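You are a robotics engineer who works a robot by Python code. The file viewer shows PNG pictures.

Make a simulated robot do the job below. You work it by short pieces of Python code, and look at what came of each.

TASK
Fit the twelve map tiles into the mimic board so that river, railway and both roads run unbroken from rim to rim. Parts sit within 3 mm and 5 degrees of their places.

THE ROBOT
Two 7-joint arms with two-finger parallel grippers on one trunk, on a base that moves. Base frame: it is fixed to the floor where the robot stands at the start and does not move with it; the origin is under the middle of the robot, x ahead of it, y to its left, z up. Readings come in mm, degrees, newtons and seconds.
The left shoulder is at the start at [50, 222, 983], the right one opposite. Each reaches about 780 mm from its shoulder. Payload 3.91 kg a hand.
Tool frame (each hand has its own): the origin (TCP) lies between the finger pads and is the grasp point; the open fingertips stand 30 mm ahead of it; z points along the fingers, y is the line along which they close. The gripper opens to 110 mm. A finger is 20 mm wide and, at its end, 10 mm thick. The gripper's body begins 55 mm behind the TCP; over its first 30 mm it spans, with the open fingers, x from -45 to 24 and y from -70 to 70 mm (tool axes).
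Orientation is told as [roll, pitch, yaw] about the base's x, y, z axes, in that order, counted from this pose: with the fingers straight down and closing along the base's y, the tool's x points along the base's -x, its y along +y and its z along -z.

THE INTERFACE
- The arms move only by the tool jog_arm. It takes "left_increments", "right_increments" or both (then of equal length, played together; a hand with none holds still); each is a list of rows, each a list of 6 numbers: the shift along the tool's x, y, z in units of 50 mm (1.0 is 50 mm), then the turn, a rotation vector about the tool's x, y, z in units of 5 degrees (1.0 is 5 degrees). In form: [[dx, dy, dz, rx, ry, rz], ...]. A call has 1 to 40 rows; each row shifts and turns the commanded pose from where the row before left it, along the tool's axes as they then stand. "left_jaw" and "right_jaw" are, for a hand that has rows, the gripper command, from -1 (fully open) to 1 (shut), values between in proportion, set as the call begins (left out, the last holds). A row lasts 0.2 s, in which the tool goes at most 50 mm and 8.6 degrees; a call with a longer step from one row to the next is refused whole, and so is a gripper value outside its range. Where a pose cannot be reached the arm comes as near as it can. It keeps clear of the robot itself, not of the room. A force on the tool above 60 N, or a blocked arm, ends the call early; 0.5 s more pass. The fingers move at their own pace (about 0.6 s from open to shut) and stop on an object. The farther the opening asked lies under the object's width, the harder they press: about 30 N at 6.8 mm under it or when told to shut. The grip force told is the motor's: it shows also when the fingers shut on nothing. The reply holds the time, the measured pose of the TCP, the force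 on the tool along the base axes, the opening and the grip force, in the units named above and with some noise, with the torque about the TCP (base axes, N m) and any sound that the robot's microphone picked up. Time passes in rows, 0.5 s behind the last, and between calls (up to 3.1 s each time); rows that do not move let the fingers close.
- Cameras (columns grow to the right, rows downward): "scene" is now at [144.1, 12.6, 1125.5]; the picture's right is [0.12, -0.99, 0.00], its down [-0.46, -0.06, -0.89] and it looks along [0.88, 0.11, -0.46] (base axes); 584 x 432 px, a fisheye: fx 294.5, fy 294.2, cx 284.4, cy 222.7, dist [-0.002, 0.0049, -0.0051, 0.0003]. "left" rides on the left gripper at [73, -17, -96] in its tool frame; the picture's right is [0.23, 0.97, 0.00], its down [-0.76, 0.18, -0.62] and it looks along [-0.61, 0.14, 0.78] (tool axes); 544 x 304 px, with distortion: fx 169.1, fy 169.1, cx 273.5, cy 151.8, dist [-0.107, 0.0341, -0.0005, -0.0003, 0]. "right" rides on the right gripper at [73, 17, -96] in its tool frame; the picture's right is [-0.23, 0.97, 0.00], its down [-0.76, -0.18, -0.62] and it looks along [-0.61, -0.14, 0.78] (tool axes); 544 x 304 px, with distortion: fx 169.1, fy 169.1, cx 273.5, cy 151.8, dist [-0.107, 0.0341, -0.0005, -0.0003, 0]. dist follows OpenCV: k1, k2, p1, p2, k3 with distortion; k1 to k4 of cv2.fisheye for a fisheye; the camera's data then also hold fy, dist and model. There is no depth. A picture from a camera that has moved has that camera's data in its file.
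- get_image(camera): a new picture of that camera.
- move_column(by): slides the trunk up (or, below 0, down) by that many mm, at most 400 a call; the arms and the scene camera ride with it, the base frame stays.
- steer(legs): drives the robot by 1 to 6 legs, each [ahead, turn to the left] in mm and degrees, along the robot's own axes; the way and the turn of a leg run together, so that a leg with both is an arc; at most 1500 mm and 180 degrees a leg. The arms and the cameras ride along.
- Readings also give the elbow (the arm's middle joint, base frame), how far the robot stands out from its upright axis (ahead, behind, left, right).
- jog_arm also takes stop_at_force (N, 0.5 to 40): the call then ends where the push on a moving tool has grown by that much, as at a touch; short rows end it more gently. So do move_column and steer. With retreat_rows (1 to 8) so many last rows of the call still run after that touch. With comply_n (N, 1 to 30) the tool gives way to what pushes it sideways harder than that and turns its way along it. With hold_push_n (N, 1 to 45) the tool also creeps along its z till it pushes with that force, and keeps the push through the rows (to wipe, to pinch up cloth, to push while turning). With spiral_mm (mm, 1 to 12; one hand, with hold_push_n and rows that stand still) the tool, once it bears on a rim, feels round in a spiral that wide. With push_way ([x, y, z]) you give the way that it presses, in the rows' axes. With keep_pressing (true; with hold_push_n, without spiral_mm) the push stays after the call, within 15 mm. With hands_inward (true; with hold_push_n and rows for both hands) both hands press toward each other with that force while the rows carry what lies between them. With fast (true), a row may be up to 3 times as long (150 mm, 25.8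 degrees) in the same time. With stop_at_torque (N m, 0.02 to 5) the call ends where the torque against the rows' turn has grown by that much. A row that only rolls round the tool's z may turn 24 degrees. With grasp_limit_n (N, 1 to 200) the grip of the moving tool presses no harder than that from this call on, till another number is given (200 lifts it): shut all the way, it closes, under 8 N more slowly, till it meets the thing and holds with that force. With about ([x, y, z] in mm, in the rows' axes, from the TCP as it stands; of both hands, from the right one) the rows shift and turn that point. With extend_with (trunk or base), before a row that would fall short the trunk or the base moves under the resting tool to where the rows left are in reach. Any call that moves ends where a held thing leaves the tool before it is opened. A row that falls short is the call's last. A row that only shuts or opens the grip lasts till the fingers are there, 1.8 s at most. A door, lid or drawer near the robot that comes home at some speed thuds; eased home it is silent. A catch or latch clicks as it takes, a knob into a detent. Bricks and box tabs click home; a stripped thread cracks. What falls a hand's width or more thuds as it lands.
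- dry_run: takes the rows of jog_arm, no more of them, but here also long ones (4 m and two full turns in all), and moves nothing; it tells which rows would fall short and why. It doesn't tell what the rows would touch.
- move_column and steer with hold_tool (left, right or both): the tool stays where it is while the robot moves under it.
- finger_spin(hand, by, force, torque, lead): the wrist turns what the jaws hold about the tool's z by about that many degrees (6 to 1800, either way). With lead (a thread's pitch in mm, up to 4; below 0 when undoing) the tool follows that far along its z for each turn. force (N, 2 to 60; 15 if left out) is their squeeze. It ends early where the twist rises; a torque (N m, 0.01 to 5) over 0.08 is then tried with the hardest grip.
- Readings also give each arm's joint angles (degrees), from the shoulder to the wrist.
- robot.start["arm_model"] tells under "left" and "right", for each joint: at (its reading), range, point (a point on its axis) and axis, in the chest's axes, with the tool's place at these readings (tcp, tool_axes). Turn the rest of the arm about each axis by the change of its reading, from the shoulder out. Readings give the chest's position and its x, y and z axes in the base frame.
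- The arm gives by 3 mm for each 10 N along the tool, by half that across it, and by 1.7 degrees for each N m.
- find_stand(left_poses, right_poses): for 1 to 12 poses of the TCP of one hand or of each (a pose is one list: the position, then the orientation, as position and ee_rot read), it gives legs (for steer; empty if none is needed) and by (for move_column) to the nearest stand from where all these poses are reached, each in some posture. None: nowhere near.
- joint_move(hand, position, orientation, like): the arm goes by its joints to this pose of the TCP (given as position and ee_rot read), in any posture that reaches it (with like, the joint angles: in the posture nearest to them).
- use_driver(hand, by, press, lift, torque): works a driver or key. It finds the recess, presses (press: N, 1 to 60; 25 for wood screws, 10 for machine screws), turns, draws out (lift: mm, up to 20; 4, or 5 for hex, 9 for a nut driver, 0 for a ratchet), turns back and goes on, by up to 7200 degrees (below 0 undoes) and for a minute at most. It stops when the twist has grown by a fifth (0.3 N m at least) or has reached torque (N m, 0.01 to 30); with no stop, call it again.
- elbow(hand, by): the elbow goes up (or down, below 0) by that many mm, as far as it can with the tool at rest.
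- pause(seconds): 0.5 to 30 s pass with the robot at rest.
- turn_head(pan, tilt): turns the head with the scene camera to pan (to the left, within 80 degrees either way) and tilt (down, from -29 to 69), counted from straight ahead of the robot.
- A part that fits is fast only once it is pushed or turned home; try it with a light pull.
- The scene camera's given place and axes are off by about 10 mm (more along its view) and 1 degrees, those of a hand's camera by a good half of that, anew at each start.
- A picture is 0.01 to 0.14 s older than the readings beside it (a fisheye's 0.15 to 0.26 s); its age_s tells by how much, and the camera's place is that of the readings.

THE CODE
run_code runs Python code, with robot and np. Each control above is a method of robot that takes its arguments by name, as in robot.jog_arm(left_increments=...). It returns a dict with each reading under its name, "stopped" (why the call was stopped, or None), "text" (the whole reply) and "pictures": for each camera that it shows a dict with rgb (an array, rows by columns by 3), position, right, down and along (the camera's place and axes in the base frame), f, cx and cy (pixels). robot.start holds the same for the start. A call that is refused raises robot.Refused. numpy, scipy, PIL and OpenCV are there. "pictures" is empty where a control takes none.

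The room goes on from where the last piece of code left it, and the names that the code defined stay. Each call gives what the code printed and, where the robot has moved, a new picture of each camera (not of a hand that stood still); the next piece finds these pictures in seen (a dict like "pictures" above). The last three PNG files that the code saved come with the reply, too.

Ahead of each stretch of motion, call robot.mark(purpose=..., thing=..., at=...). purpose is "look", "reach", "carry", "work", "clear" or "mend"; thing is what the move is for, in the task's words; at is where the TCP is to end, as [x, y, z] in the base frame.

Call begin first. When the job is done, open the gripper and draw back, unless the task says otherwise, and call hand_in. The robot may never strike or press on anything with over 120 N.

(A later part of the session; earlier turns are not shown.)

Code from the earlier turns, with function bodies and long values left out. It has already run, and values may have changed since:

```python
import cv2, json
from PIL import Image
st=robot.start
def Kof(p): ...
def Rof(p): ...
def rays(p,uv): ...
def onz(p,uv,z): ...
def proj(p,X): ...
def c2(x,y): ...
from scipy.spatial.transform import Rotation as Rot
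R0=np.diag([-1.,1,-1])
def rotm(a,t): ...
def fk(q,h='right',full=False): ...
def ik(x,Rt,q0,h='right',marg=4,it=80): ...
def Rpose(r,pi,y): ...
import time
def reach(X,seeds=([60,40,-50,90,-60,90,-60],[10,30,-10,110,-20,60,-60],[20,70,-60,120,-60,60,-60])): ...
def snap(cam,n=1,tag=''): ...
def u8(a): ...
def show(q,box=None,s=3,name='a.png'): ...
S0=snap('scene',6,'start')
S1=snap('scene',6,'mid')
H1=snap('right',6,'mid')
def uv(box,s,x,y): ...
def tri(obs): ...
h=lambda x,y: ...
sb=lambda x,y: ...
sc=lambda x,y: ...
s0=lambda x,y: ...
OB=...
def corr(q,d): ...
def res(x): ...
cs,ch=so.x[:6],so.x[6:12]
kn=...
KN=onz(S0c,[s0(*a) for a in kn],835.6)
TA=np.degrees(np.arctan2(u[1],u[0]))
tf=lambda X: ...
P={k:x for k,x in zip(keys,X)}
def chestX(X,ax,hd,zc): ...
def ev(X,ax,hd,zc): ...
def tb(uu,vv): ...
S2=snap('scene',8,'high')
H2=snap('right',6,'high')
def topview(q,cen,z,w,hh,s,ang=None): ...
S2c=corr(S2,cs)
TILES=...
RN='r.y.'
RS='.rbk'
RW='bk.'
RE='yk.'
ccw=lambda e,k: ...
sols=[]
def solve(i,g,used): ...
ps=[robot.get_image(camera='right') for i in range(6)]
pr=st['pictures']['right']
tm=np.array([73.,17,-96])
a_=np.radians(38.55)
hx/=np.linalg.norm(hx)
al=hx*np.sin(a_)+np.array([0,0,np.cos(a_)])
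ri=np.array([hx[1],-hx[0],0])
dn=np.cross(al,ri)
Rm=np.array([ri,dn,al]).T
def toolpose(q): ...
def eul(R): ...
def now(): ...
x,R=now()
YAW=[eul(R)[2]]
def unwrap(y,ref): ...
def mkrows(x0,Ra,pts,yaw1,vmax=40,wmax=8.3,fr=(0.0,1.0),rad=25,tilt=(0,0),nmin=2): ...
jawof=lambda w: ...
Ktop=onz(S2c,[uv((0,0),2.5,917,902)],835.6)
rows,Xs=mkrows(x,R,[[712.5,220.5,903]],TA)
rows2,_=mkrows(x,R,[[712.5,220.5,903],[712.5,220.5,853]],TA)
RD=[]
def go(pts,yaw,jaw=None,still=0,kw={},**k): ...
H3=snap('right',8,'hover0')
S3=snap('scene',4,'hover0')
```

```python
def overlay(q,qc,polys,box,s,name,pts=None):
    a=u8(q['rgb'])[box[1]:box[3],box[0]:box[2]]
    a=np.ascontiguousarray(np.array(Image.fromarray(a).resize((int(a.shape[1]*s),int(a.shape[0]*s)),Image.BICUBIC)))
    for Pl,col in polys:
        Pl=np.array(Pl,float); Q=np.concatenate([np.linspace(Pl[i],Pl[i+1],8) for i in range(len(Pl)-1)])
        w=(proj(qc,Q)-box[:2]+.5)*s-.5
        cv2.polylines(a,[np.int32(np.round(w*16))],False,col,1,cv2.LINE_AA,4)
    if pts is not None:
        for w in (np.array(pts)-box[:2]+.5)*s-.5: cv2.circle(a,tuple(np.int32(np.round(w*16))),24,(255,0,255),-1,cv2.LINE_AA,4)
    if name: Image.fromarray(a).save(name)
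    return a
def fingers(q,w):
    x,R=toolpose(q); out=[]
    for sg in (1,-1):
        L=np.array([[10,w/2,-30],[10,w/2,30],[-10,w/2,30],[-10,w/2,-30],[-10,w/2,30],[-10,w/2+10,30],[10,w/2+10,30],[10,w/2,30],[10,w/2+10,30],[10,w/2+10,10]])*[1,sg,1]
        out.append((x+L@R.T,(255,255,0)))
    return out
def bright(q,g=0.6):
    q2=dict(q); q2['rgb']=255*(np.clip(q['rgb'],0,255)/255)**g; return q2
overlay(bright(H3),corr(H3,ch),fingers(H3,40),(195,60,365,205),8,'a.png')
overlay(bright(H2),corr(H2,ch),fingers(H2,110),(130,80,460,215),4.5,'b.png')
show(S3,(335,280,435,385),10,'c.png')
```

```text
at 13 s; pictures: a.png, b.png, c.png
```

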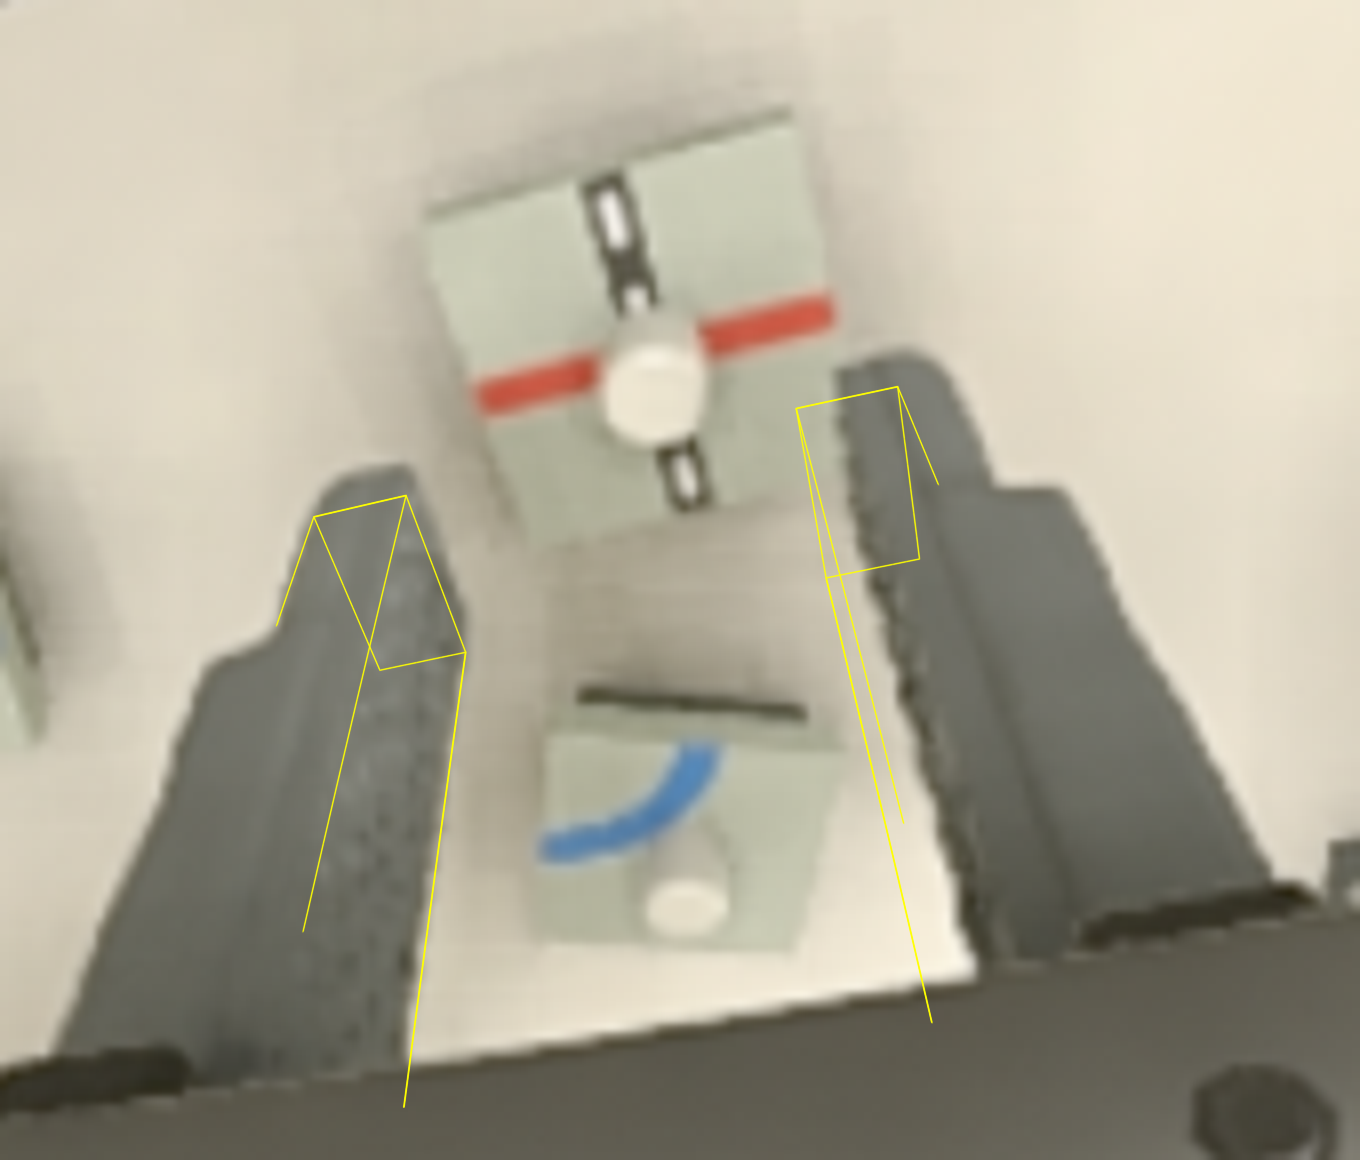

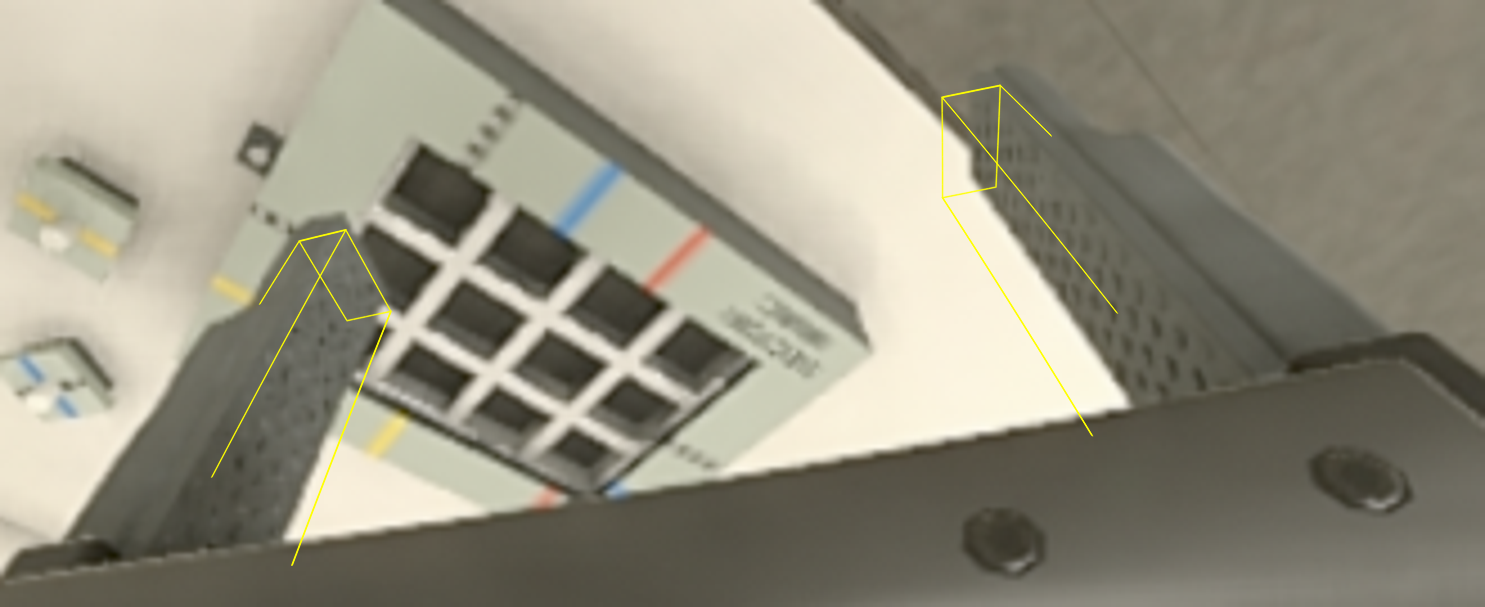

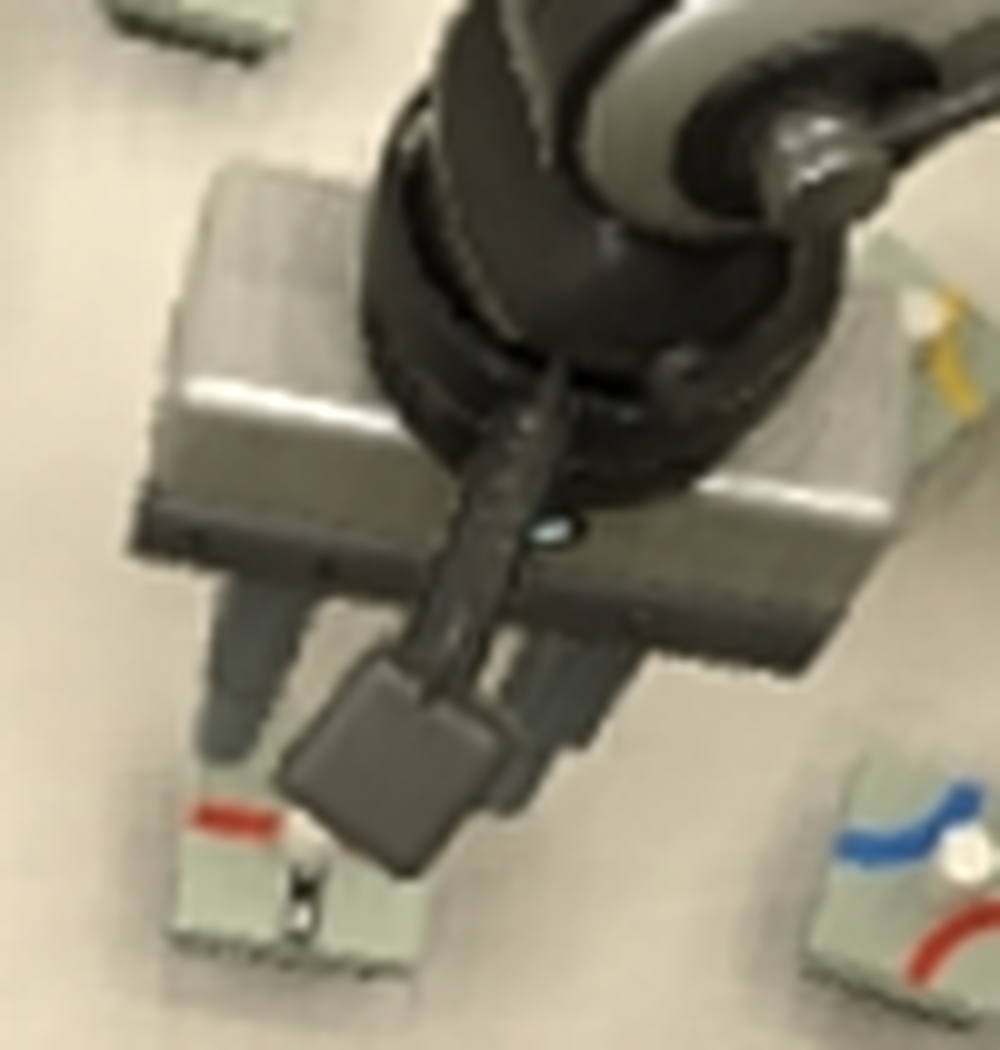

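```python
src=r'''
from scipy.ndimage import map_coordinates, gaussian_filter
PAR={}; PRI={}
def par(n,v,sig,step=0.25): PAR[n]=float(v); PRI[n]=(float(v),sig,step)
def Rz(a): a=np.radians(a); return np.array([[np.cos(a),-np.sin(a),0],[np.sin(a),np.cos(a),0],[0,0,1.]])
VIEWS={}
def addview(n,q,w=None,sig=0.7,siga=0.06):
    VIEWS[n]=q; q['w']=w; q['name']=n
    for k in 'xyz': par(n+k,0,sig)
    for k in 'abc': par(n+k,0,siga,0.06)
def camdeps(n):
    c='h' if VIEWS[n]['cam']=='right' else 's'
    return [c+str(i) for i in range(7)]+[n+k for k in 'xyzabc']
def nomcam(n,P):
    q=VIEWS[n]; q2=dict(q); q2['position']=q['position']+[P[n+k] for k in 'xyz']
    R=Rot.from_rotvec(np.radians([P[n+k] for k in 'abc'])).as_matrix()@Rof(q); q2['right'],q2['down'],q2['along']=R.T
    return q2
def cam(n,P):
    c='h' if VIEWS[n]['cam']=='right' else 's'
    return corr(nomcam(n,P),np.array([P[c+str(i)] for i in range(7)]))
def dens(L,k=4):
    L=np.array(L,float); M=np.roll(L,-1,0); t=np.arange(k)/k
    return (L[:,None]*(1-t)[None,:,None]+M[:,None]*t[None,:,None]).reshape(-1,3)
def gripmask(n,P,dil=2):
    q=VIEWS[n]; m=np.zeros(q['rgb'].shape[:2],np.uint8)
    if q['cam']=='right':
        cv2.fillPoly(m,[np.int32([[0,304],[50,304],[85,266],[128,208],[192,198],[193,192],[218,189],[330,175],[331,172],[358,169],[440,159],[532,222],[544,240],[544,304]])],1)
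        if q['w'] is not None:
            qc=cam(n,P); x,R=toolpose(nomcam(n,P)); w=q['w']/2
            for sg in (1,-1):
                for y0,y1,z0,z1,xx in ((w,w+10.5,-55,30,10),(w+2,w+17,-55,8,11.5)):
                    B=np.array([[a,sg*b,c] for a in(-xx,xx) for b in (y0,y1) for c in (z0,z1)])
                    cv2.fillConvexPoly(m,cv2.convexHull(np.int32(np.round(proj(qc,x+B@R.T)))),1)
    for pl in q.get('occ',[]): cv2.fillPoly(m,[np.int32(pl)],1)
    m=cv2.dilate(m,cv2.getStructuringElement(cv2.MORPH_ELLIPSE,(2*dil+1,2*dil+1)))
    m[:2]=1;m[-2:]=1;m[:,:2]=1;m[:,-2:]=1
    return m
DIRS=np.array([[1,0,0],[0,-1,0],[-1,0,0],[0,1,0.]])
LAB={'r':7,'b':8,'y':9,'k':10}
def tilepolys(pat,c,R,P,eye):
    a,f,t,hf,rk,hk=P['ta'],P['tf'],P['tt'],P['th']-P['tt'],P['rk'],P['hk']
    sq=np.array([[1,1,0],[1,-1,0],[-1,-1,0],[-1,1,0.]]); Z=np.array([0,0,1.]); out=[]
    e=R.T@(eye-c)
    for half,z0,z1,lab in ((f,-t-hf,-t,None),(a,-t,0,2)):
        for i in range(4):
            if e@DIRS[i]>half:
                A,B=sq[i]*half,sq[(i+1)%4]*half
                out.append((1 if lab is None else lab+i,dens([A+Z*z0,B+Z*z0,B+Z*z1,A+Z*z1])))
    out.append((6,dens(sq*a)))
    for col in sorted(set(pat)-{'.'}):
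        ix=[i for i in range(4) if pat[i]==col]
        for w,lab in ([(P['w'+col]/2,LAB[col])]+([(P['wk']/4,11)] if col=='k' else [])):
            if len(ix)==2 and (ix[1]-ix[0])%2==1:
                d0,d1=DIRS[ix[0]],DIRS[ix[1]]; cc=(d0+d1)*P['ra']; th=np.linspace(0,np.pi/2,10)[:,None]
                rr=-(d1*np.cos(th)+d0*np.sin(th))
                out.append((lab,np.r_[cc+rr*(P['ra']+w),(cc+rr*(P['ra']-w))[::-1]]))
            else:
                for i in ix:
                    d=DIRS[i]; nn=DIRS[(i+1)%4]
                    out.append((lab,dens([nn*w,nn*w+d*a,-nn*w+d*a,-nn*w],2)))
    th=np.linspace(0,2*np.pi,24,endpoint=False); ci=np.c_[np.cos(th),np.sin(th),0*th]*rk
    out.append((12,np.r_[ci,ci+Z*hk])); out.append((13,ci+Z*hk))
    return [(l,c+L@R.T) for l,L in out]
def render(qc,polys,box,S=8,blur=0.6):
    W,H=box[2]-box[0],box[3]-box[1]; im=np.zeros((H*S,W*S),np.uint8)
    allp=proj(qc,np.concatenate([L for l,L in polys])); k=0
    for l,L in polys:
        w=np.int32(np.round(((allp[k:k+len(L)]-box[:2]+.5)*S-.5)*16)); k+=len(L)
        if l==12: w=cv2.convexHull(w)
        cv2.fillPoly(im,[w],int(l),cv2.LINE_8,4)
    idx=(np.arange(H*S)[:,None]//S*W+np.arange(W*S)[None]//S)*14+im
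    cov=np.bincount(idx.ravel(),minlength=H*W*14).reshape(H,W,14).astype(np.float32)/S/S
    return cv2.GaussianBlur(cov,(0,0),blur)
SHAPE=['ta','tf','tt','th','rk','hk','wr','wb','wy','wk','ra']
class TileB:
    # where: 'table' (pose t#x,y,a), or a prefix of a pose in the hand / in the board
    def __init__(s,n,t,kind='table',pre=None,sig=14):
        s.n,s.t,s.kind,s.sig=n,t,kind,sig; s.pre=pre or 't%d'%t
        s.deps=camdeps(n)+SHAPE+[s.pre+k for k in ('xya' if kind=='table' else 'xyazpq')]+(['zt'] if kind=='table' else [])
    def pose(s,P):
        g=lambda k:P[s.pre+k]
        if s.kind=='table': return np.array([g('x'),g('y'),P['zt']+P['th']]),Rz(g('a'))
        Rl=Rot.from_rotvec(np.radians([g('p'),g('q'),0])).as_matrix()@Rz(g('a')); c=np.array([g('x'),g('y'),g('z')])
        if s.kind=='free': return c,Rl
        x,R=toolpose(nomcam(s.n,P)); R=R@R0
        return x+R@c,R@Rl
    def polys(s,P):
        qc=cam(s.n,P); c,R=s.pose(P); return qc,tilepolys(TILES[s.t][0],c,R,P,qc['position'])
    def design(s,P):
        qc,pl=s.polys(P); cov=render(qc,pl,s.box,blur=s.blur)[s.m]
        x,y=s.xy.T
        return np.c_[cov[:,s.labs],cov[:,[0]]*np.c_[x,y,x*x,x*y,y*y],cov[:,[6]]*np.c_[x,y],cov[:,[12]]*np.c_[x,y]]
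    def prep(s,P):
        q=VIEWS[s.n]; qc,pl=s.polys(P); w=proj(qc,np.concatenate([L for l,L in pl])); H,W=q['rgb'].shape[:2]
        s.box=np.int32([max(0,w[:,0].min()-5),max(0,w[:,1].min()-5),min(W,w[:,0].max()+6),min(H,w[:,1].max()+6)]); b=s.box
        s.blur=0.62
        cov=render(qc,pl,b,blur=s.blur); edge=(cov.max(2)<0.8).astype(np.uint8)
        if s.kind!='table':
            inside=cov[...,0]<0.02 if getattr(s,'inner',True) else np.ones_like(edge,bool)
        else: inside=np.ones_like(edge,bool)
        s.m=(cv2.dilate(edge,cv2.getStructuringElement(cv2.MORPH_ELLIPSE,(5,5)))>0)&(gripmask(s.n,P)[b[1]:b[3],b[0]:b[2]]==0)&inside
        yy,xx=np.nonzero(s.m); s.xy=np.c_[xx/(b[2]-b[0])-.5,yy/(b[3]-b[1])-.5]
        s.labs=[l for l in range(14) if cov[s.m][:,l].sum()>1.0]
        s.I=q['rgb'][b[1]:b[3],b[0]:b[2]][s.m]
        s.w0=1/(1+6*(cov[s.m][:,11]+0.3*cov[s.m][:,10])); s.w=s.w0.copy()
        for i in range(2):
            r=s.raw(P); s.w=s.w0/np.sqrt(1+(np.linalg.norm(r,axis=1)/22)**2)
        s.rms=np.sqrt((r**2).mean())
    def raw(s,P):
        A=s.design(P); Aw=A*s.w[:,None]
        col=np.linalg.solve(Aw.T@Aw+1e-3*np.eye(A.shape[1]),Aw.T@(s.I*s.w[:,None]))
        return s.I-A@col
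    def res(s,P):
        r=s.raw(P)*s.w[:,None]
        return (r@np.array([[.58,.58,.58],[1.4,-1.4,0],[.6,.6,-1.2]]).T).ravel()/(s.sig*2)
    def draw(s,P,sc=8):
        qc,pl=s.polys(P)
        return overlay(VIEWS[s.n],qc,[(np.r_[L,L[:1]],(255,0,255)) for l,L in pl if l in (1,2,3,4,5,6,7,8,9,10,13)],s.box,sc,None)
BSH=['bx','by','ba','bz','bW','bH','bw','bh','bp','bs','bg','zt','mr','mb','my']
def sock(rc,P,z=None):
    return np.array([P['bx'],P['by'],P['bz'] if z is None else z])+Rz(P['ba'])@[(1-rc[0])*P['bp'],(1.5-rc[1])*P['bp'],0]
def boardedges(P):
    # rows: start, end, normal towards the brighter side, kind (0 rim,1 foot,2 grid,3 mark), cell
    E=[]; W,H,w,h,p,s_,g=[P[k] for k in ('bW','bH','bw','bh','bp','bs','bg')]; zb=P['zt']-P['bz']
    for i in range(4):
        d=DIRS[i]; t=DIRS[(i+1)%4]; do,to=(H,W) if i%2==0 else (W,H); di,ti=(h,w) if i%2==0 else (w,h)
        E.append((d*do-t*(to-4),d*do+t*(to-4),-d,'out',i,40))
        E.append((d*do-t*(to-4)+[0,0,zb],d*do+t*(to-4)+[0,0,zb],d,'bot',i,30))
        E.append((d*di-t*(ti-3),d*di+t*(ti-3),d,'in',i,48))
        for r_ in range(3):
            for c_ in range(4):
                if (i==0 and r_==0) or (i==2 and r_==2) or (i==1 and c_==3) or (i==3 and c_==0): continue
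                c=np.array([(1-r_)*p,(1.5-c_)*p,-g])
                E.append((c+d*s_-t*(s_-4),c+d*s_+t*(s_-4),d,'grid',(r_,c_,i),8))
    for i,S in ((0,RN),(2,RS),(3,RW),(1,RE)):
        d=DIRS[i]; do,di=(H,h) if i%2==0 else (W,w)
        for j,col in enumerate(S):
            if col not in 'rby': continue
            t=np.array([0,1.,0]) if i%2==0 else np.array([1.,0,0]); o=t*((1.5-j)*p if i%2==0 else (1-j)*p)
            for sg in (1,-1): E.append((o+t*sg*P['m'+col]/2+d*(di+4),o+t*sg*P['m'+col]/2+d*(do-4),t*sg,'m'+col,i,10))
    return E
class BoardB:
    def __init__(s,n,placed=(),held=None,rng=3,sig=0.45):
        s.n,s.placed,s.held,s.rng,s.sig=n,list(placed),held,rng,sig; s.deps=camdeps(n)+BSH
    def pts(s,P):
        E=boardedges(P); X=np.concatenate([np.linspace(e[0],e[1],e[5]) for e in E])
        return E,X
    def prep(s,P):
        q=VIEWS[s.n]; qc=cam(s.n,P); E,X=s.pts(P); R=Rz(P['ba']); c=np.array([P['bx'],P['by'],P['bz']])
        eye=R.T@(qc['position']-c); rep=[e[5] for e in E]
        N=np.repeat([e[2] for e in E],rep,0); T=np.repeat([(e[1]-e[0])/np.linalg.norm(e[1]-e[0]) for e in E],rep,0)
        kind=np.repeat([e[3] for e in E],rep); ok=np.ones(len(X),bool); face=((eye-X)*N).sum(1)
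        pol=np.ones(len(X))
        pj=lambda Y:proj(qc,c+Y@R.T)
        w=pj(X); tt=pj(X+T*.5)-w; tt/=np.linalg.norm(tt,axis=1)[:,None]+1e-9; nn=np.c_[-tt[:,1],tt[:,0]]
        dn=((pj(X+N*.5)-w)*nn).sum(1); nn*=np.sign(dn)[:,None]; scale=np.abs(dn)*2
        sep=lambda dz:np.abs(((pj(X+[0,0,dz])-w)*nn).sum(1))
        o=kind=='out'; ok&=~(o&(face<0)&(sep(-38)<4)); pol[o&(face>0)]=-1
        ok&=~((kind=='bot')&((face<0)|(sep(38)<4)))
        ok&=~((kind=='in')&((face>0)|(sep(-P['bg'])<2.0))&(not getattr(s,'nearin',False)))
        gq=kind=='grid'; up=X+(eye-X)*(P['bg']/(eye[2]+P['bg']))
        ok&=~(gq&((np.abs(up[:,0])>P['bh']-3)|(np.abs(up[:,1])>P['bw']-3)))
        ok&=~(gq&(scale*(P['bp']-2*P['bs'])<3.2))
        ok&=~(np.char.startswith(kind,'m')&(scale*5<2.2))
        m=gripmask(s.n,P,3)
        def blot(L): cv2.fillConvexPoly(m2,cv2.convexHull(np.int32(np.round(np.clip(proj(qc,L),-2000,2000)))),1)
        m2=np.zeros_like(m); sq=np.array([[1,1,0],[1,-1,0],[-1,-1,0],[-1,1,0.]]); mg=np.zeros_like(m)
        for rc in s.placed:
            cc=sock(rc,P); blot(np.r_[cc+dens(sq*9)@R.T,cc+dens(sq*9)@R.T+[0,0,16]])
        if s.held is not None:
            for l,L in s.held.polys(P)[1]: blot(L)
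        m|=cv2.dilate(m2,np.ones((7,7),np.uint8)); m2=np.zeros_like(m)
        for rc in s.placed:
            cc=sock(rc,P); blot(np.r_[cc+dens(sq*25)@R.T,cc+dens(sq*25)@R.T-[0,0,P['bg']]])
        mg=m|cv2.dilate(m2,np.ones((5,5),np.uint8))
        Hh,Ww=m.shape; ok&=(w[:,0]>4)&(w[:,0]<Ww-5)&(w[:,1]>4)&(w[:,1]<Hh-5)&(((c+X@R.T-qc['position'])@qc['along'])>20)
        if q['cam']=='right': ok&=np.linalg.norm(w-[q['cx'],q['cy']],axis=1)<215
        wi=np.int32(np.round(np.where(ok[:,None],w,0)))
        ok&=np.where(gq|(kind=='in'),mg[wi[:,1],wi[:,0]],m[wi[:,1],wi[:,0]])==0
        if 'sm' not in q: q['sm']=gaussian_filter(np.float32(q['rgb']),(0.6,0.6,0))
        ds=np.arange(-s.rng-.5,s.rng+.51,0.25); idx=np.nonzero(ok)[0]
        G=w[idx,None,None]+nn[idx,None,None]*ds[None,:,None,None]+tt[idx,None,None]*np.array([-1.,0,1])[None,None,:,None]
        I=np.stack([map_coordinates(q['sm'][...,k],[G[...,1],G[...,0]],order=3,mode='nearest').mean(2) for k in range(3)],-1)
        cw={'mr':[0,.6,.4],'mb':[.9,.3,-.2],'my':[-.3,0,1.]}
        Wc=np.array([cw.get(k,[.33,.34,.33]) for k in kind[idx]]).reshape(-1,3); I=(I*Wc[:,None]).sum(2)*pol[idx,None]
        g=I[:,4:]-I[:,:-4]; dc=ds[2:-2]; k=g.argmax(1); good=(k>0)&(k<len(dc)-1)&(g.max(1)>9)
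        k=np.clip(k,1,len(dc)-2); ar=np.arange(len(k)); a,b,c3=g[ar,k-1],g[ar,k],g[ar,k+1]
        off=dc[k]+0.25*0.5*(a-c3)/np.minimum(a-2*b+c3,-1e-6)
        s.idx=idx[good]; s.nn=nn[s.idx]; s.obs=w[s.idx]+s.nn*off[good,None]; s.kind=kind[s.idx]
        s.w=1/np.sqrt(1+(off[good]/max(0.5,s.rng/4))**2); s.rms=np.median(np.abs(off[good]))*1.48 if good.any() else 0
    def res(s,P):
        E,X=s.pts(P); Y=np.array([P['bx'],P['by'],P['bz']])+X[s.idx]@Rz(P['ba']).T
        return ((proj(cam(s.n,P),Y)-s.obs)*s.nn).sum(1)*s.w/(s.sig*2)
    def draw(s,P,sc=4):
        E=boardedges(P); R=Rz(P['ba']); c=np.array([P['bx'],P['by'],P['bz']]); H,W=VIEWS[s.n]['rgb'].shape[:2]
        box=np.int32([max(0,s.obs[:,0].min()-10),max(0,s.obs[:,1].min()-10),min(W,s.obs[:,0].max()+10),min(H,s.obs[:,1].max()+10)])
        return overlay(VIEWS[s.n],cam(s.n,P),[(c+np.array(e[:2])@R.T,(0,255,255)) for e in E],box,sc,None,s.obs)
class FingB:
    def __init__(s,n,obs,sig=0.5): s.n,s.obs,s.sig=n,obs,sig; s.deps=['h%d'%i for i in range(7)]+['fw','fx']; s.rms=0
    def prep(s,P): s.rms=np.sqrt((s.res(P)**2).mean())*s.sig
    def res(s,P):
        x,R=toolpose(nomcam(s.n,P)); w=VIEWS[s.n]['w']/2+P['fw']
        L=np.array([[a*P['fx'],b*w,30] for a,b,_ in s.obs])
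        return (proj(cam(s.n,P),x+L@R.T)-[o[2] for o in s.obs]).ravel()/s.sig
def fit(blocks,free=None,it=4,verbose=False,fixed=()):
    names=[k for k in dict.fromkeys(sum([b.deps for b in blocks],[])) if (free is None or k in free) and k not in fixed]; ix={k:i for i,k in enumerate(names)}
    for _ in range(it):
        Hs=np.diag([1/PRI[k][1]**2 for k in names]); g=np.array([(PAR[k]-PRI[k][0])/PRI[k][1]**2 for k in names])
        for b in blocks:
            b.prep(PAR); d=[k for k in b.deps if k in ix]
            if not d: continue
            r=b.res(PAR); J=[]
            for k in d:
                h_=PRI[k][2]; J.append((b.res({**PAR,k:PAR[k]+h_})-b.res({**PAR,k:PAR[k]-h_}))/(2*h_))
            J=np.array(J).T; ii=[ix[k] for k in d]; Hs[np.ix_(ii,ii)]+=J.T@J; g[ii]+=J.T@r
        dx=-np.linalg.solve(Hs,g)
        for k,a in zip(names,dx): PAR[k]+=a
        if verbose: print('step',np.abs(dx).max().round(2),names[np.abs(dx).argmax()],[round(float(b.rms),1) for b in blocks])
    for b in blocks: b.prep(PAR)
    return dict(zip(names,np.sqrt(np.diag(np.linalg.inv(Hs)))))
def sheet(ims,name,W=1500):
    rows=[[]];x=0
    for a in ims:
        if x+a.shape[1]>W and rows[-1]: rows.append([]);x=0
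        rows[-1].append(a); x+=a.shape[1]+4
    W=max(sum(a.shape[1]+4 for a in r) for r in rows)
    out=np.zeros((sum(max(a.shape[0] for a in r)+4 for r in rows),W,3),np.uint8); y=0
    for r in rows:
        x=0
        for a in r: out[y:y+a.shape[0],x:x+a.shape[1]]=a; x+=a.shape[1]+4
        y+=max(a.shape[0] for a in r)+4
    Image.fromarray(out).save(name)
'''
open('fit.py','w').write(src); exec(src)
for i,(v_,sg) in enumerate(zip(list(cs)+[0],[8,8,14,.8,.8,.8,.3])): par('s%d'%i,0,sg,0.5 if i<3 else .08); PAR['s%d'%i]=v_
for i,(v_,sg) in enumerate(zip(list(ch)+[0],[4,4,8,.5,.5,.5,.3])): par('h%d'%i,0,sg,0.25 if i<3 else .08); PAR['h%d'%i]=v_
bc=(P['iSE']+P['iNW'])/2
for k,v_,sg in [('zt',802,10),('ta',24.3,2),('tf',19,2),('tt',7,2),('th',20,3),('rk',6.5,1),('hk',14,3),('wr',5,1),('wb',6,1),('wy',5,1),('wk',5.5,1),('ra',24.5,1),('bx',bc[0],20),('by',bc[1],20),('bz',842,10),('bW',141,4),('bH',115,4),('bw',99,3),('bh',74,3),('bp',49.3,2),('bs',20,2),('bg',7,3),('mr',5,1),('mb',6,1),('my',5,1),('fw',0,.3),('fx',10,.4)]: par(k,v_,sg)
par('ba',TA,5,.1)
for t in range(12): par('t%dx'%t,KN[t,0],20); par('t%dy'%t,KN[t,1],20); par('t%da'%t,TA+TILES[t][1],20,.6)
addview('S1',S1,sig=1,siga=.08); addview('S2',S2,sig=1,siga=.08); addview('S3',S3,sig=1,siga=.08); addview('S0',S0,sig=1,siga=.08)
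addview('H1',H1,110.1); addview('H3',H3,39.9)
f3=lambda x,y:uv((195,60),8,x,y); f2=lambda x,y:uv((130,80),4.5,x,y)
FB=[FingB('H3',[(1,-1,f3(411,465)),(-1,-1,f3(468,618)),(1,1,f3(834,369))]),FingB('H1',[(1,-1,f2(345,214)),(1,1,f2(974,72)),(-1,1,f2(970,170))],0.7)]
print(fit(FB,it=3,verbose=True,fixed=['h3','h4','h5','h6'])); print([round(PAR['h%d'%i],2) for i in range(7)])
BB=[BoardB('S1'),BoardB('S3'),BoardB('H1'),BoardB('H3',rng=5)]
for b in BB: b.prep(PAR)
sheet([b.draw(PAR,4) for b in BB],'a.png')
TB=[TileB('H3',t) for t in (0,1,2,3)]+[TileB('H1',t) for t in (3,6,7,9,10)]+[TileB('S1',t) for t in (0,3,4,6,7,9,10)]
for b in TB: b.prep(PAR)
sheet([b.draw(PAR,6) for b in TB],'b.png')
```

```text
step 7.18 h2 [3.6, 5.3]
step 0.3 h2 [0.4, 0.4]
step 0.0 h2 [0.3, 0.5]
{'h0': np.float64(0.1953975513509468), 'h1': np.float64(0.2729512508744281), 'h2': np.float64(1.035580092430682), 'fw': np.float64(0.24167724023454365), 'fx': np.float64(0.20403241763229363)}
[np.float64(-2.61), np.float64(3.12), np.float64(12.34), np.float64(-0.16), np.float64(0.59), np.float64(0.73), 0]
at 13 s; pictures: a.png, b.png
```

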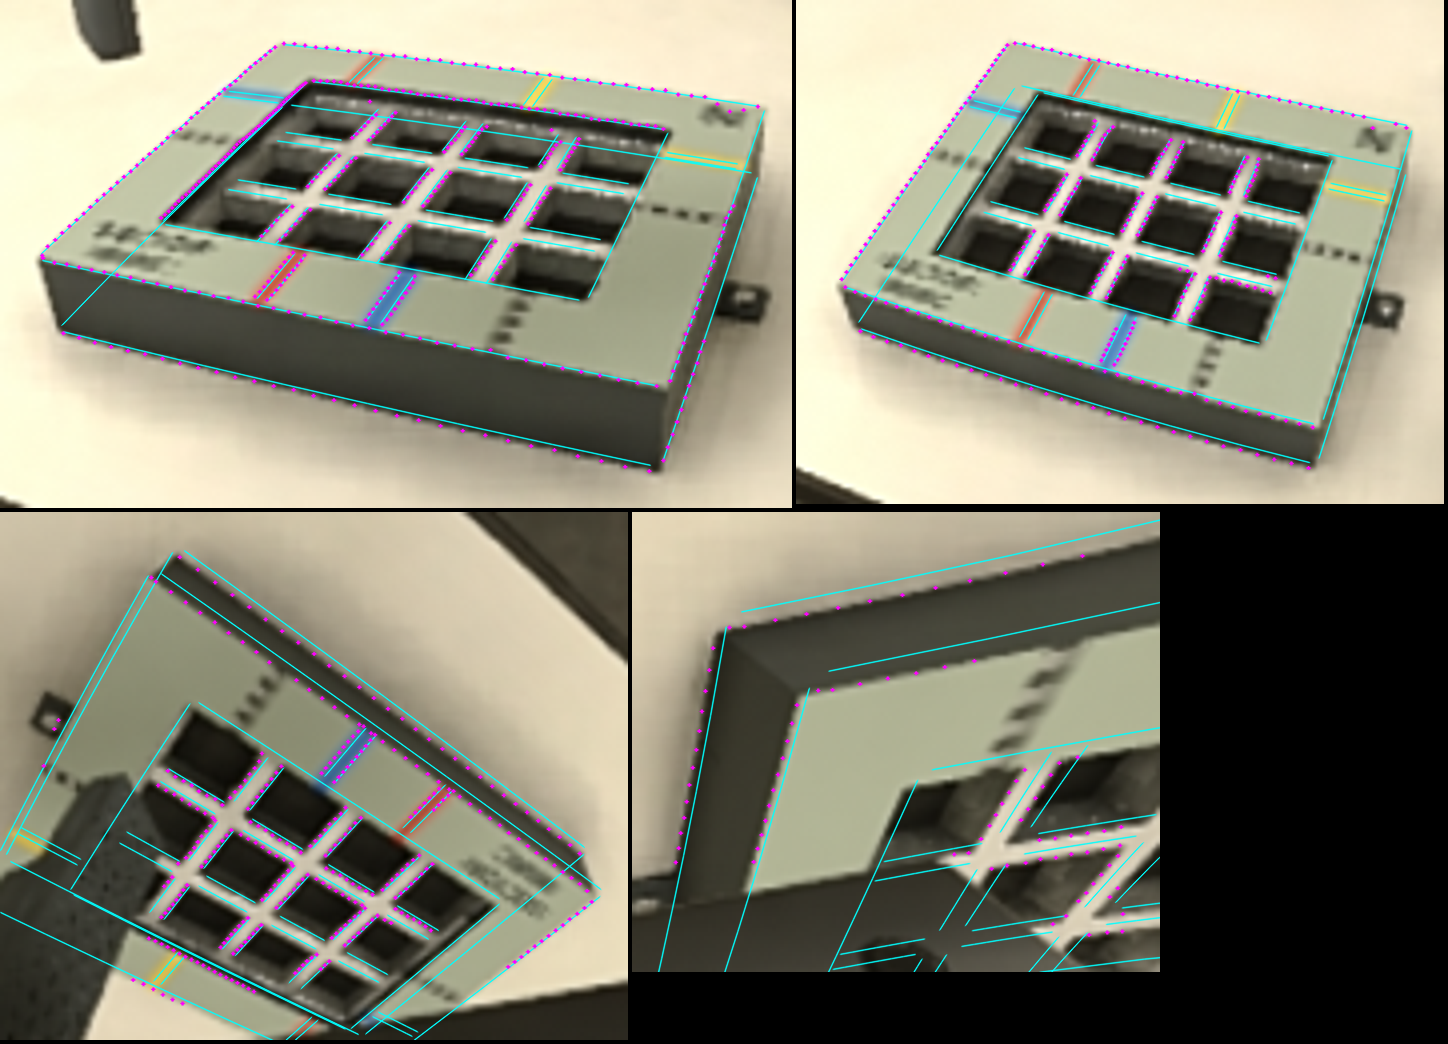

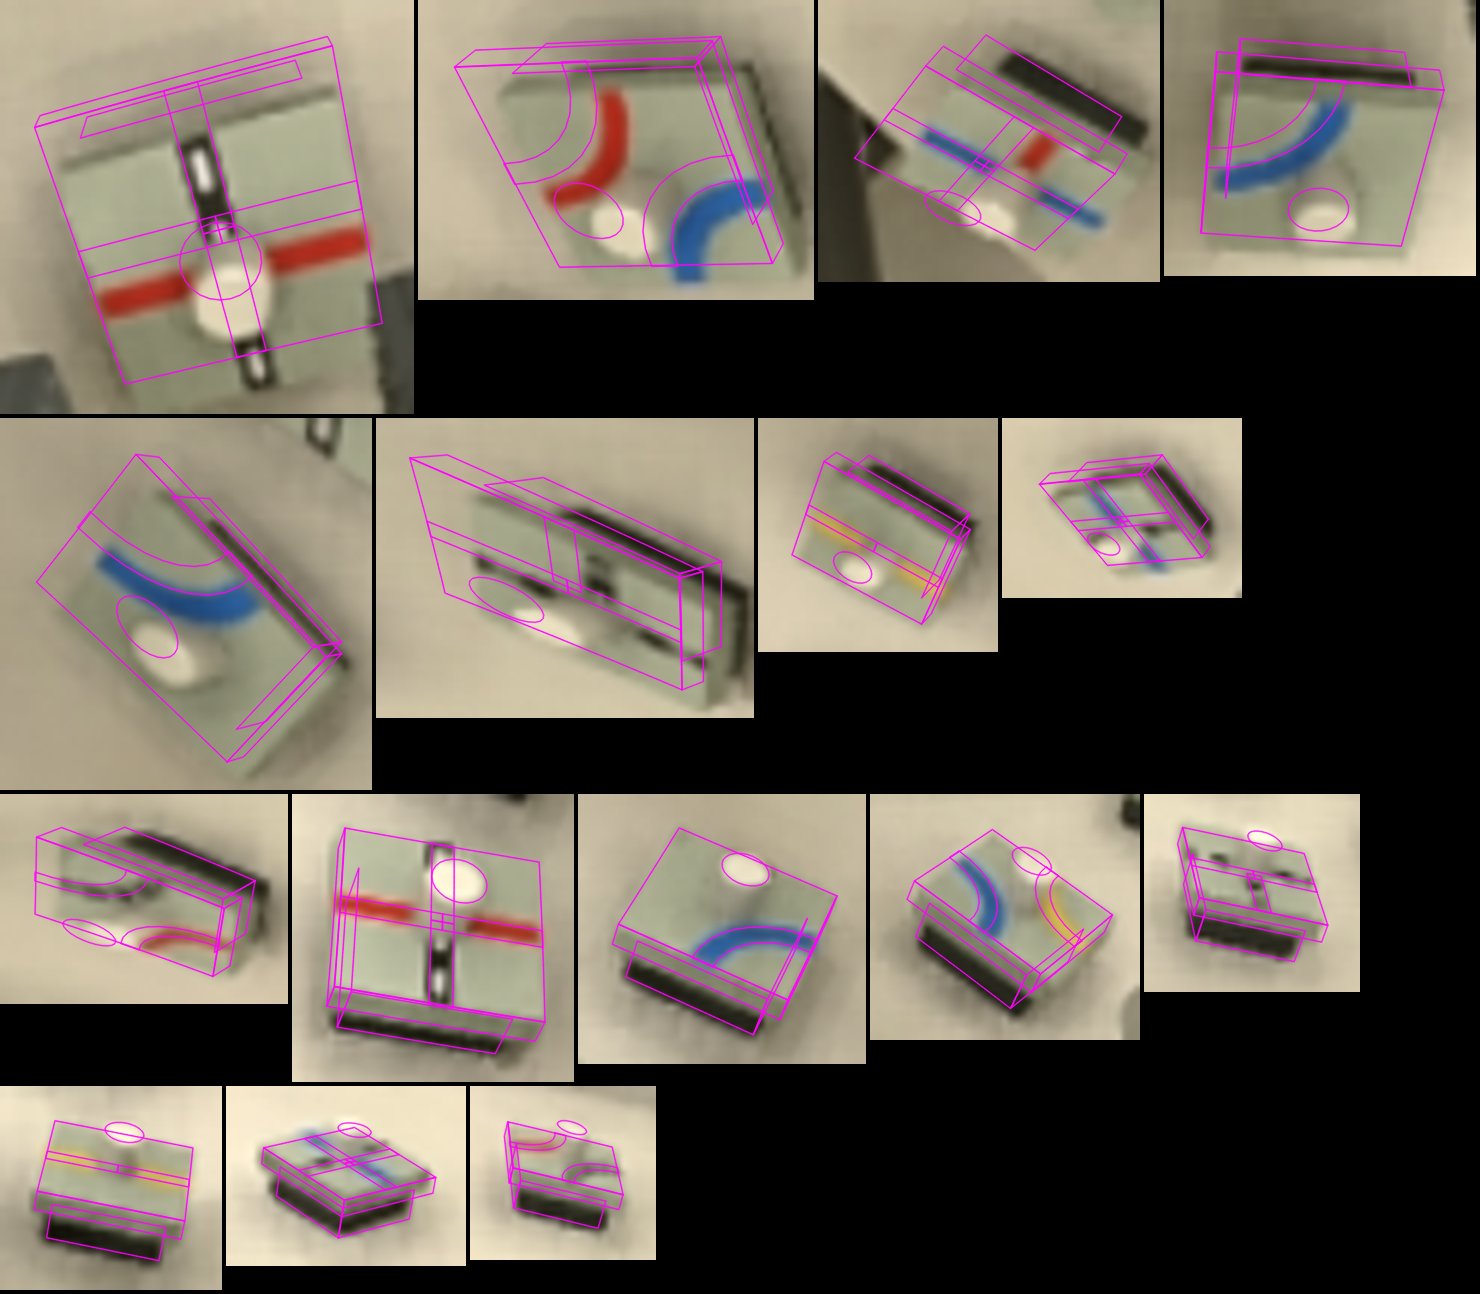

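```python
class KnobB:
    def __init__(s,n,t,w,sig=0.6): s.n,s.t,s.w,s.sig=n,t,np.array(w),sig; s.deps=camdeps(n)+['t%dx'%t,'t%dy'%t,'zt']; s.rms=0
    def prep(s,P): s.rms=np.linalg.norm(s.res(P))*s.sig
    def res(s,P): return (proj(cam(s.n,P),[P['t%dx'%s.t],P['t%dy'%s.t],P['zt']+P['th']+P['hk']])[0]-s.w)/s.sig
KB=[]
for k,o in OB.items():
    if k[0]=='k':
        for q,w in o: KB.append(KnobB(q['name'],int(k[1:]),w))
g3=lambda x,y:uv((0,0),2.8,x,y); g2=lambda x,y:uv((0,0),2.5,x,y)
KB+=[KnobB('H3',0,f3(656,393)),KnobB('H3',3,f3(686,908)),KnobB('H3',1,g3(477,407)),KnobB('H3',2,g3(407,522))]
for t,w in {0:(917,902),1:(1079,914),2:(1171,864),3:(950,813),4:(1067,779),5:(1146,712),6:(1046,677),7:(892,677),8:(1129,644),9:(891,593),10:(1042,589),11:(1120,591)}.items(): KB.append(KnobB('S2',t,g2(*w)))
for t in (1,2,5,8,11): KB.append(KnobB('S0',t,s0(*kn[t]),1))
t0=time.time()
sd=fit(KB+FB+BB,it=5,verbose=True)
def pp(ks,sd=None): print(' '.join('%s=%.2f'%(k,PAR[k])+('(%.2f)'%sd[k] if sd and k in sd else '') for k in ks))
HC=['h%d'%i for i in range(7)]; SC=['s%d'%i for i in range(7)]
pp(HC+SC+BSH+['fw','fx'],sd); print(time.time()-t0)
for b in TB: b.prep(PAR)
sheet([b.draw(PAR,6) for b in TB],'b.png'); sheet([b.draw(PAR,4) for b in BB],'a.png')
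```

```text
step 10.86 t9x [0.2, 0.7, 0.1, 0.1, 5.1, 0.1, 1.2, 12.4, 0.1, 0.9, 8.0, 0.1, 0.4, 2.2, 0.1, 1.3, 2.5, 0.1, 0.6, 3.6, 6.9, 2.8, 6.9, 6.1, 1.8, 1.3, 0.3, 1.4, 1.8, 0.6, 1.4, 1.6, 0.6, 1.2, 1.1, 2.2, 0.2, 0.2, 0.1, 0.1, 0.1, 0.3, 0.5, 0.6, 0.5, 1.3, 3.1]
step 0.9 t6x [0.2, 0.3, 0.1, 0.2, 0.1, 0.5, 0.2, 0.7, 0.3, 0.2, 0.3, 0.5, 0.3, 0.6, 0.3, 0.3, 0.4, 0.3, 0.4, 0.3, 0.4, 0.2, 0.4, 0.6, 0.5, 0.2, 0.7, 0.4, 0.3, 0.1, 0.6, 0.1, 0.1, 0.4, 0.3, 0.1, 0.1, 0.2, 0.2, 0.1, 0.7, 0.3, 0.5, 0.2, 0.1, 0.1, 1.1]
step 0.14 s0 [0.3, 0.3, 0.0, 0.3, 0.1, 0.5, 0.2, 0.1, 0.3, 0.3, 0.2, 0.4, 0.4, 0.6, 0.3, 0.3, 0.4, 0.3, 0.4, 0.4, 0.1, 0.2, 0.1, 0.6, 0.5, 0.2, 0.7, 0.4, 0.3, 0.1, 0.6, 0.1, 0.1, 0.4, 0.3, 0.1, 0.2, 0.2, 0.2, 0.1, 0.8, 0.3, 0.5, 0.1, 0.1, 0.1, 0.2]
step 0.0 s1 [0.3, 0.3, 0.0, 0.4, 0.1, 0.5, 0.2, 0.1, 0.3, 0.3, 0.2, 0.4, 0.4, 0.6, 0.3, 0.3, 0.4, 0.3, 0.4, 0.4, 0.1, 0.2, 0.1, 0.6, 0.4, 0.2, 0.7, 0.3, 0.3, 0.1, 0.6, 0.1, 0.1, 0.4, 0.3, 0.1, 0.2, 0.2, 0.2, 0.1, 0.8, 0.3, 0.5, 0.1, 0.1, 0.1, 0.2]
step 0.0 t10y [0.3, 0.3, 0.0, 0.4, 0.1, 0.5, 0.2, 0.1, 0.3, 0.3, 0.2, 0.4, 0.4, 0.6, 0.3, 0.3, 0.4, 0.3, 0.4, 0.4, 0.1, 0.2, 0.1, 0.6, 0.4, 0.2, 0.7, 0.3, 0.3, 0.1, 0.6, 0.1, 0.1, 0.4, 0.3, 0.1, 0.2, 0.2, 0.2, 0.1, 0.8, 0.3, 0.5, 0.1, 0.1, 0.1, 0.2]
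h0=-1.73(0.36) h1=3.63(0.44) h2=11.91(1.06) h3=0.03(0.16) h4=0.27(0.14) h5=0.43(0.14) h6=0.05(0.24) s0=3.91(1.65) s1=-2.84(1.38) s2=-5.86(2.16) s3=0.23(0.10) s4=-0.64(0.17) s5=-0.12(0.13) s6=-0.03(0.26) bx=937.79(1.26) by=438.10(0.92) ba=-15.51(0.18) bz=841.02(1.27) bW=140.23(0.50) bH=114.83(0.46) bw=99.97(0.50) bh=74.84(0.47) bp=49.96(0.21) bs=20.03(0.13) bg=8.81(0.24) zt=799.06(1.34) mr=5.75(0.56) mb=7.49(0.43) my=5.00(1.00) fw=0.49(0.23) fx=9.34(0.20)
4.838239431381226
at 13 s; pictures: b.png, a.png
```

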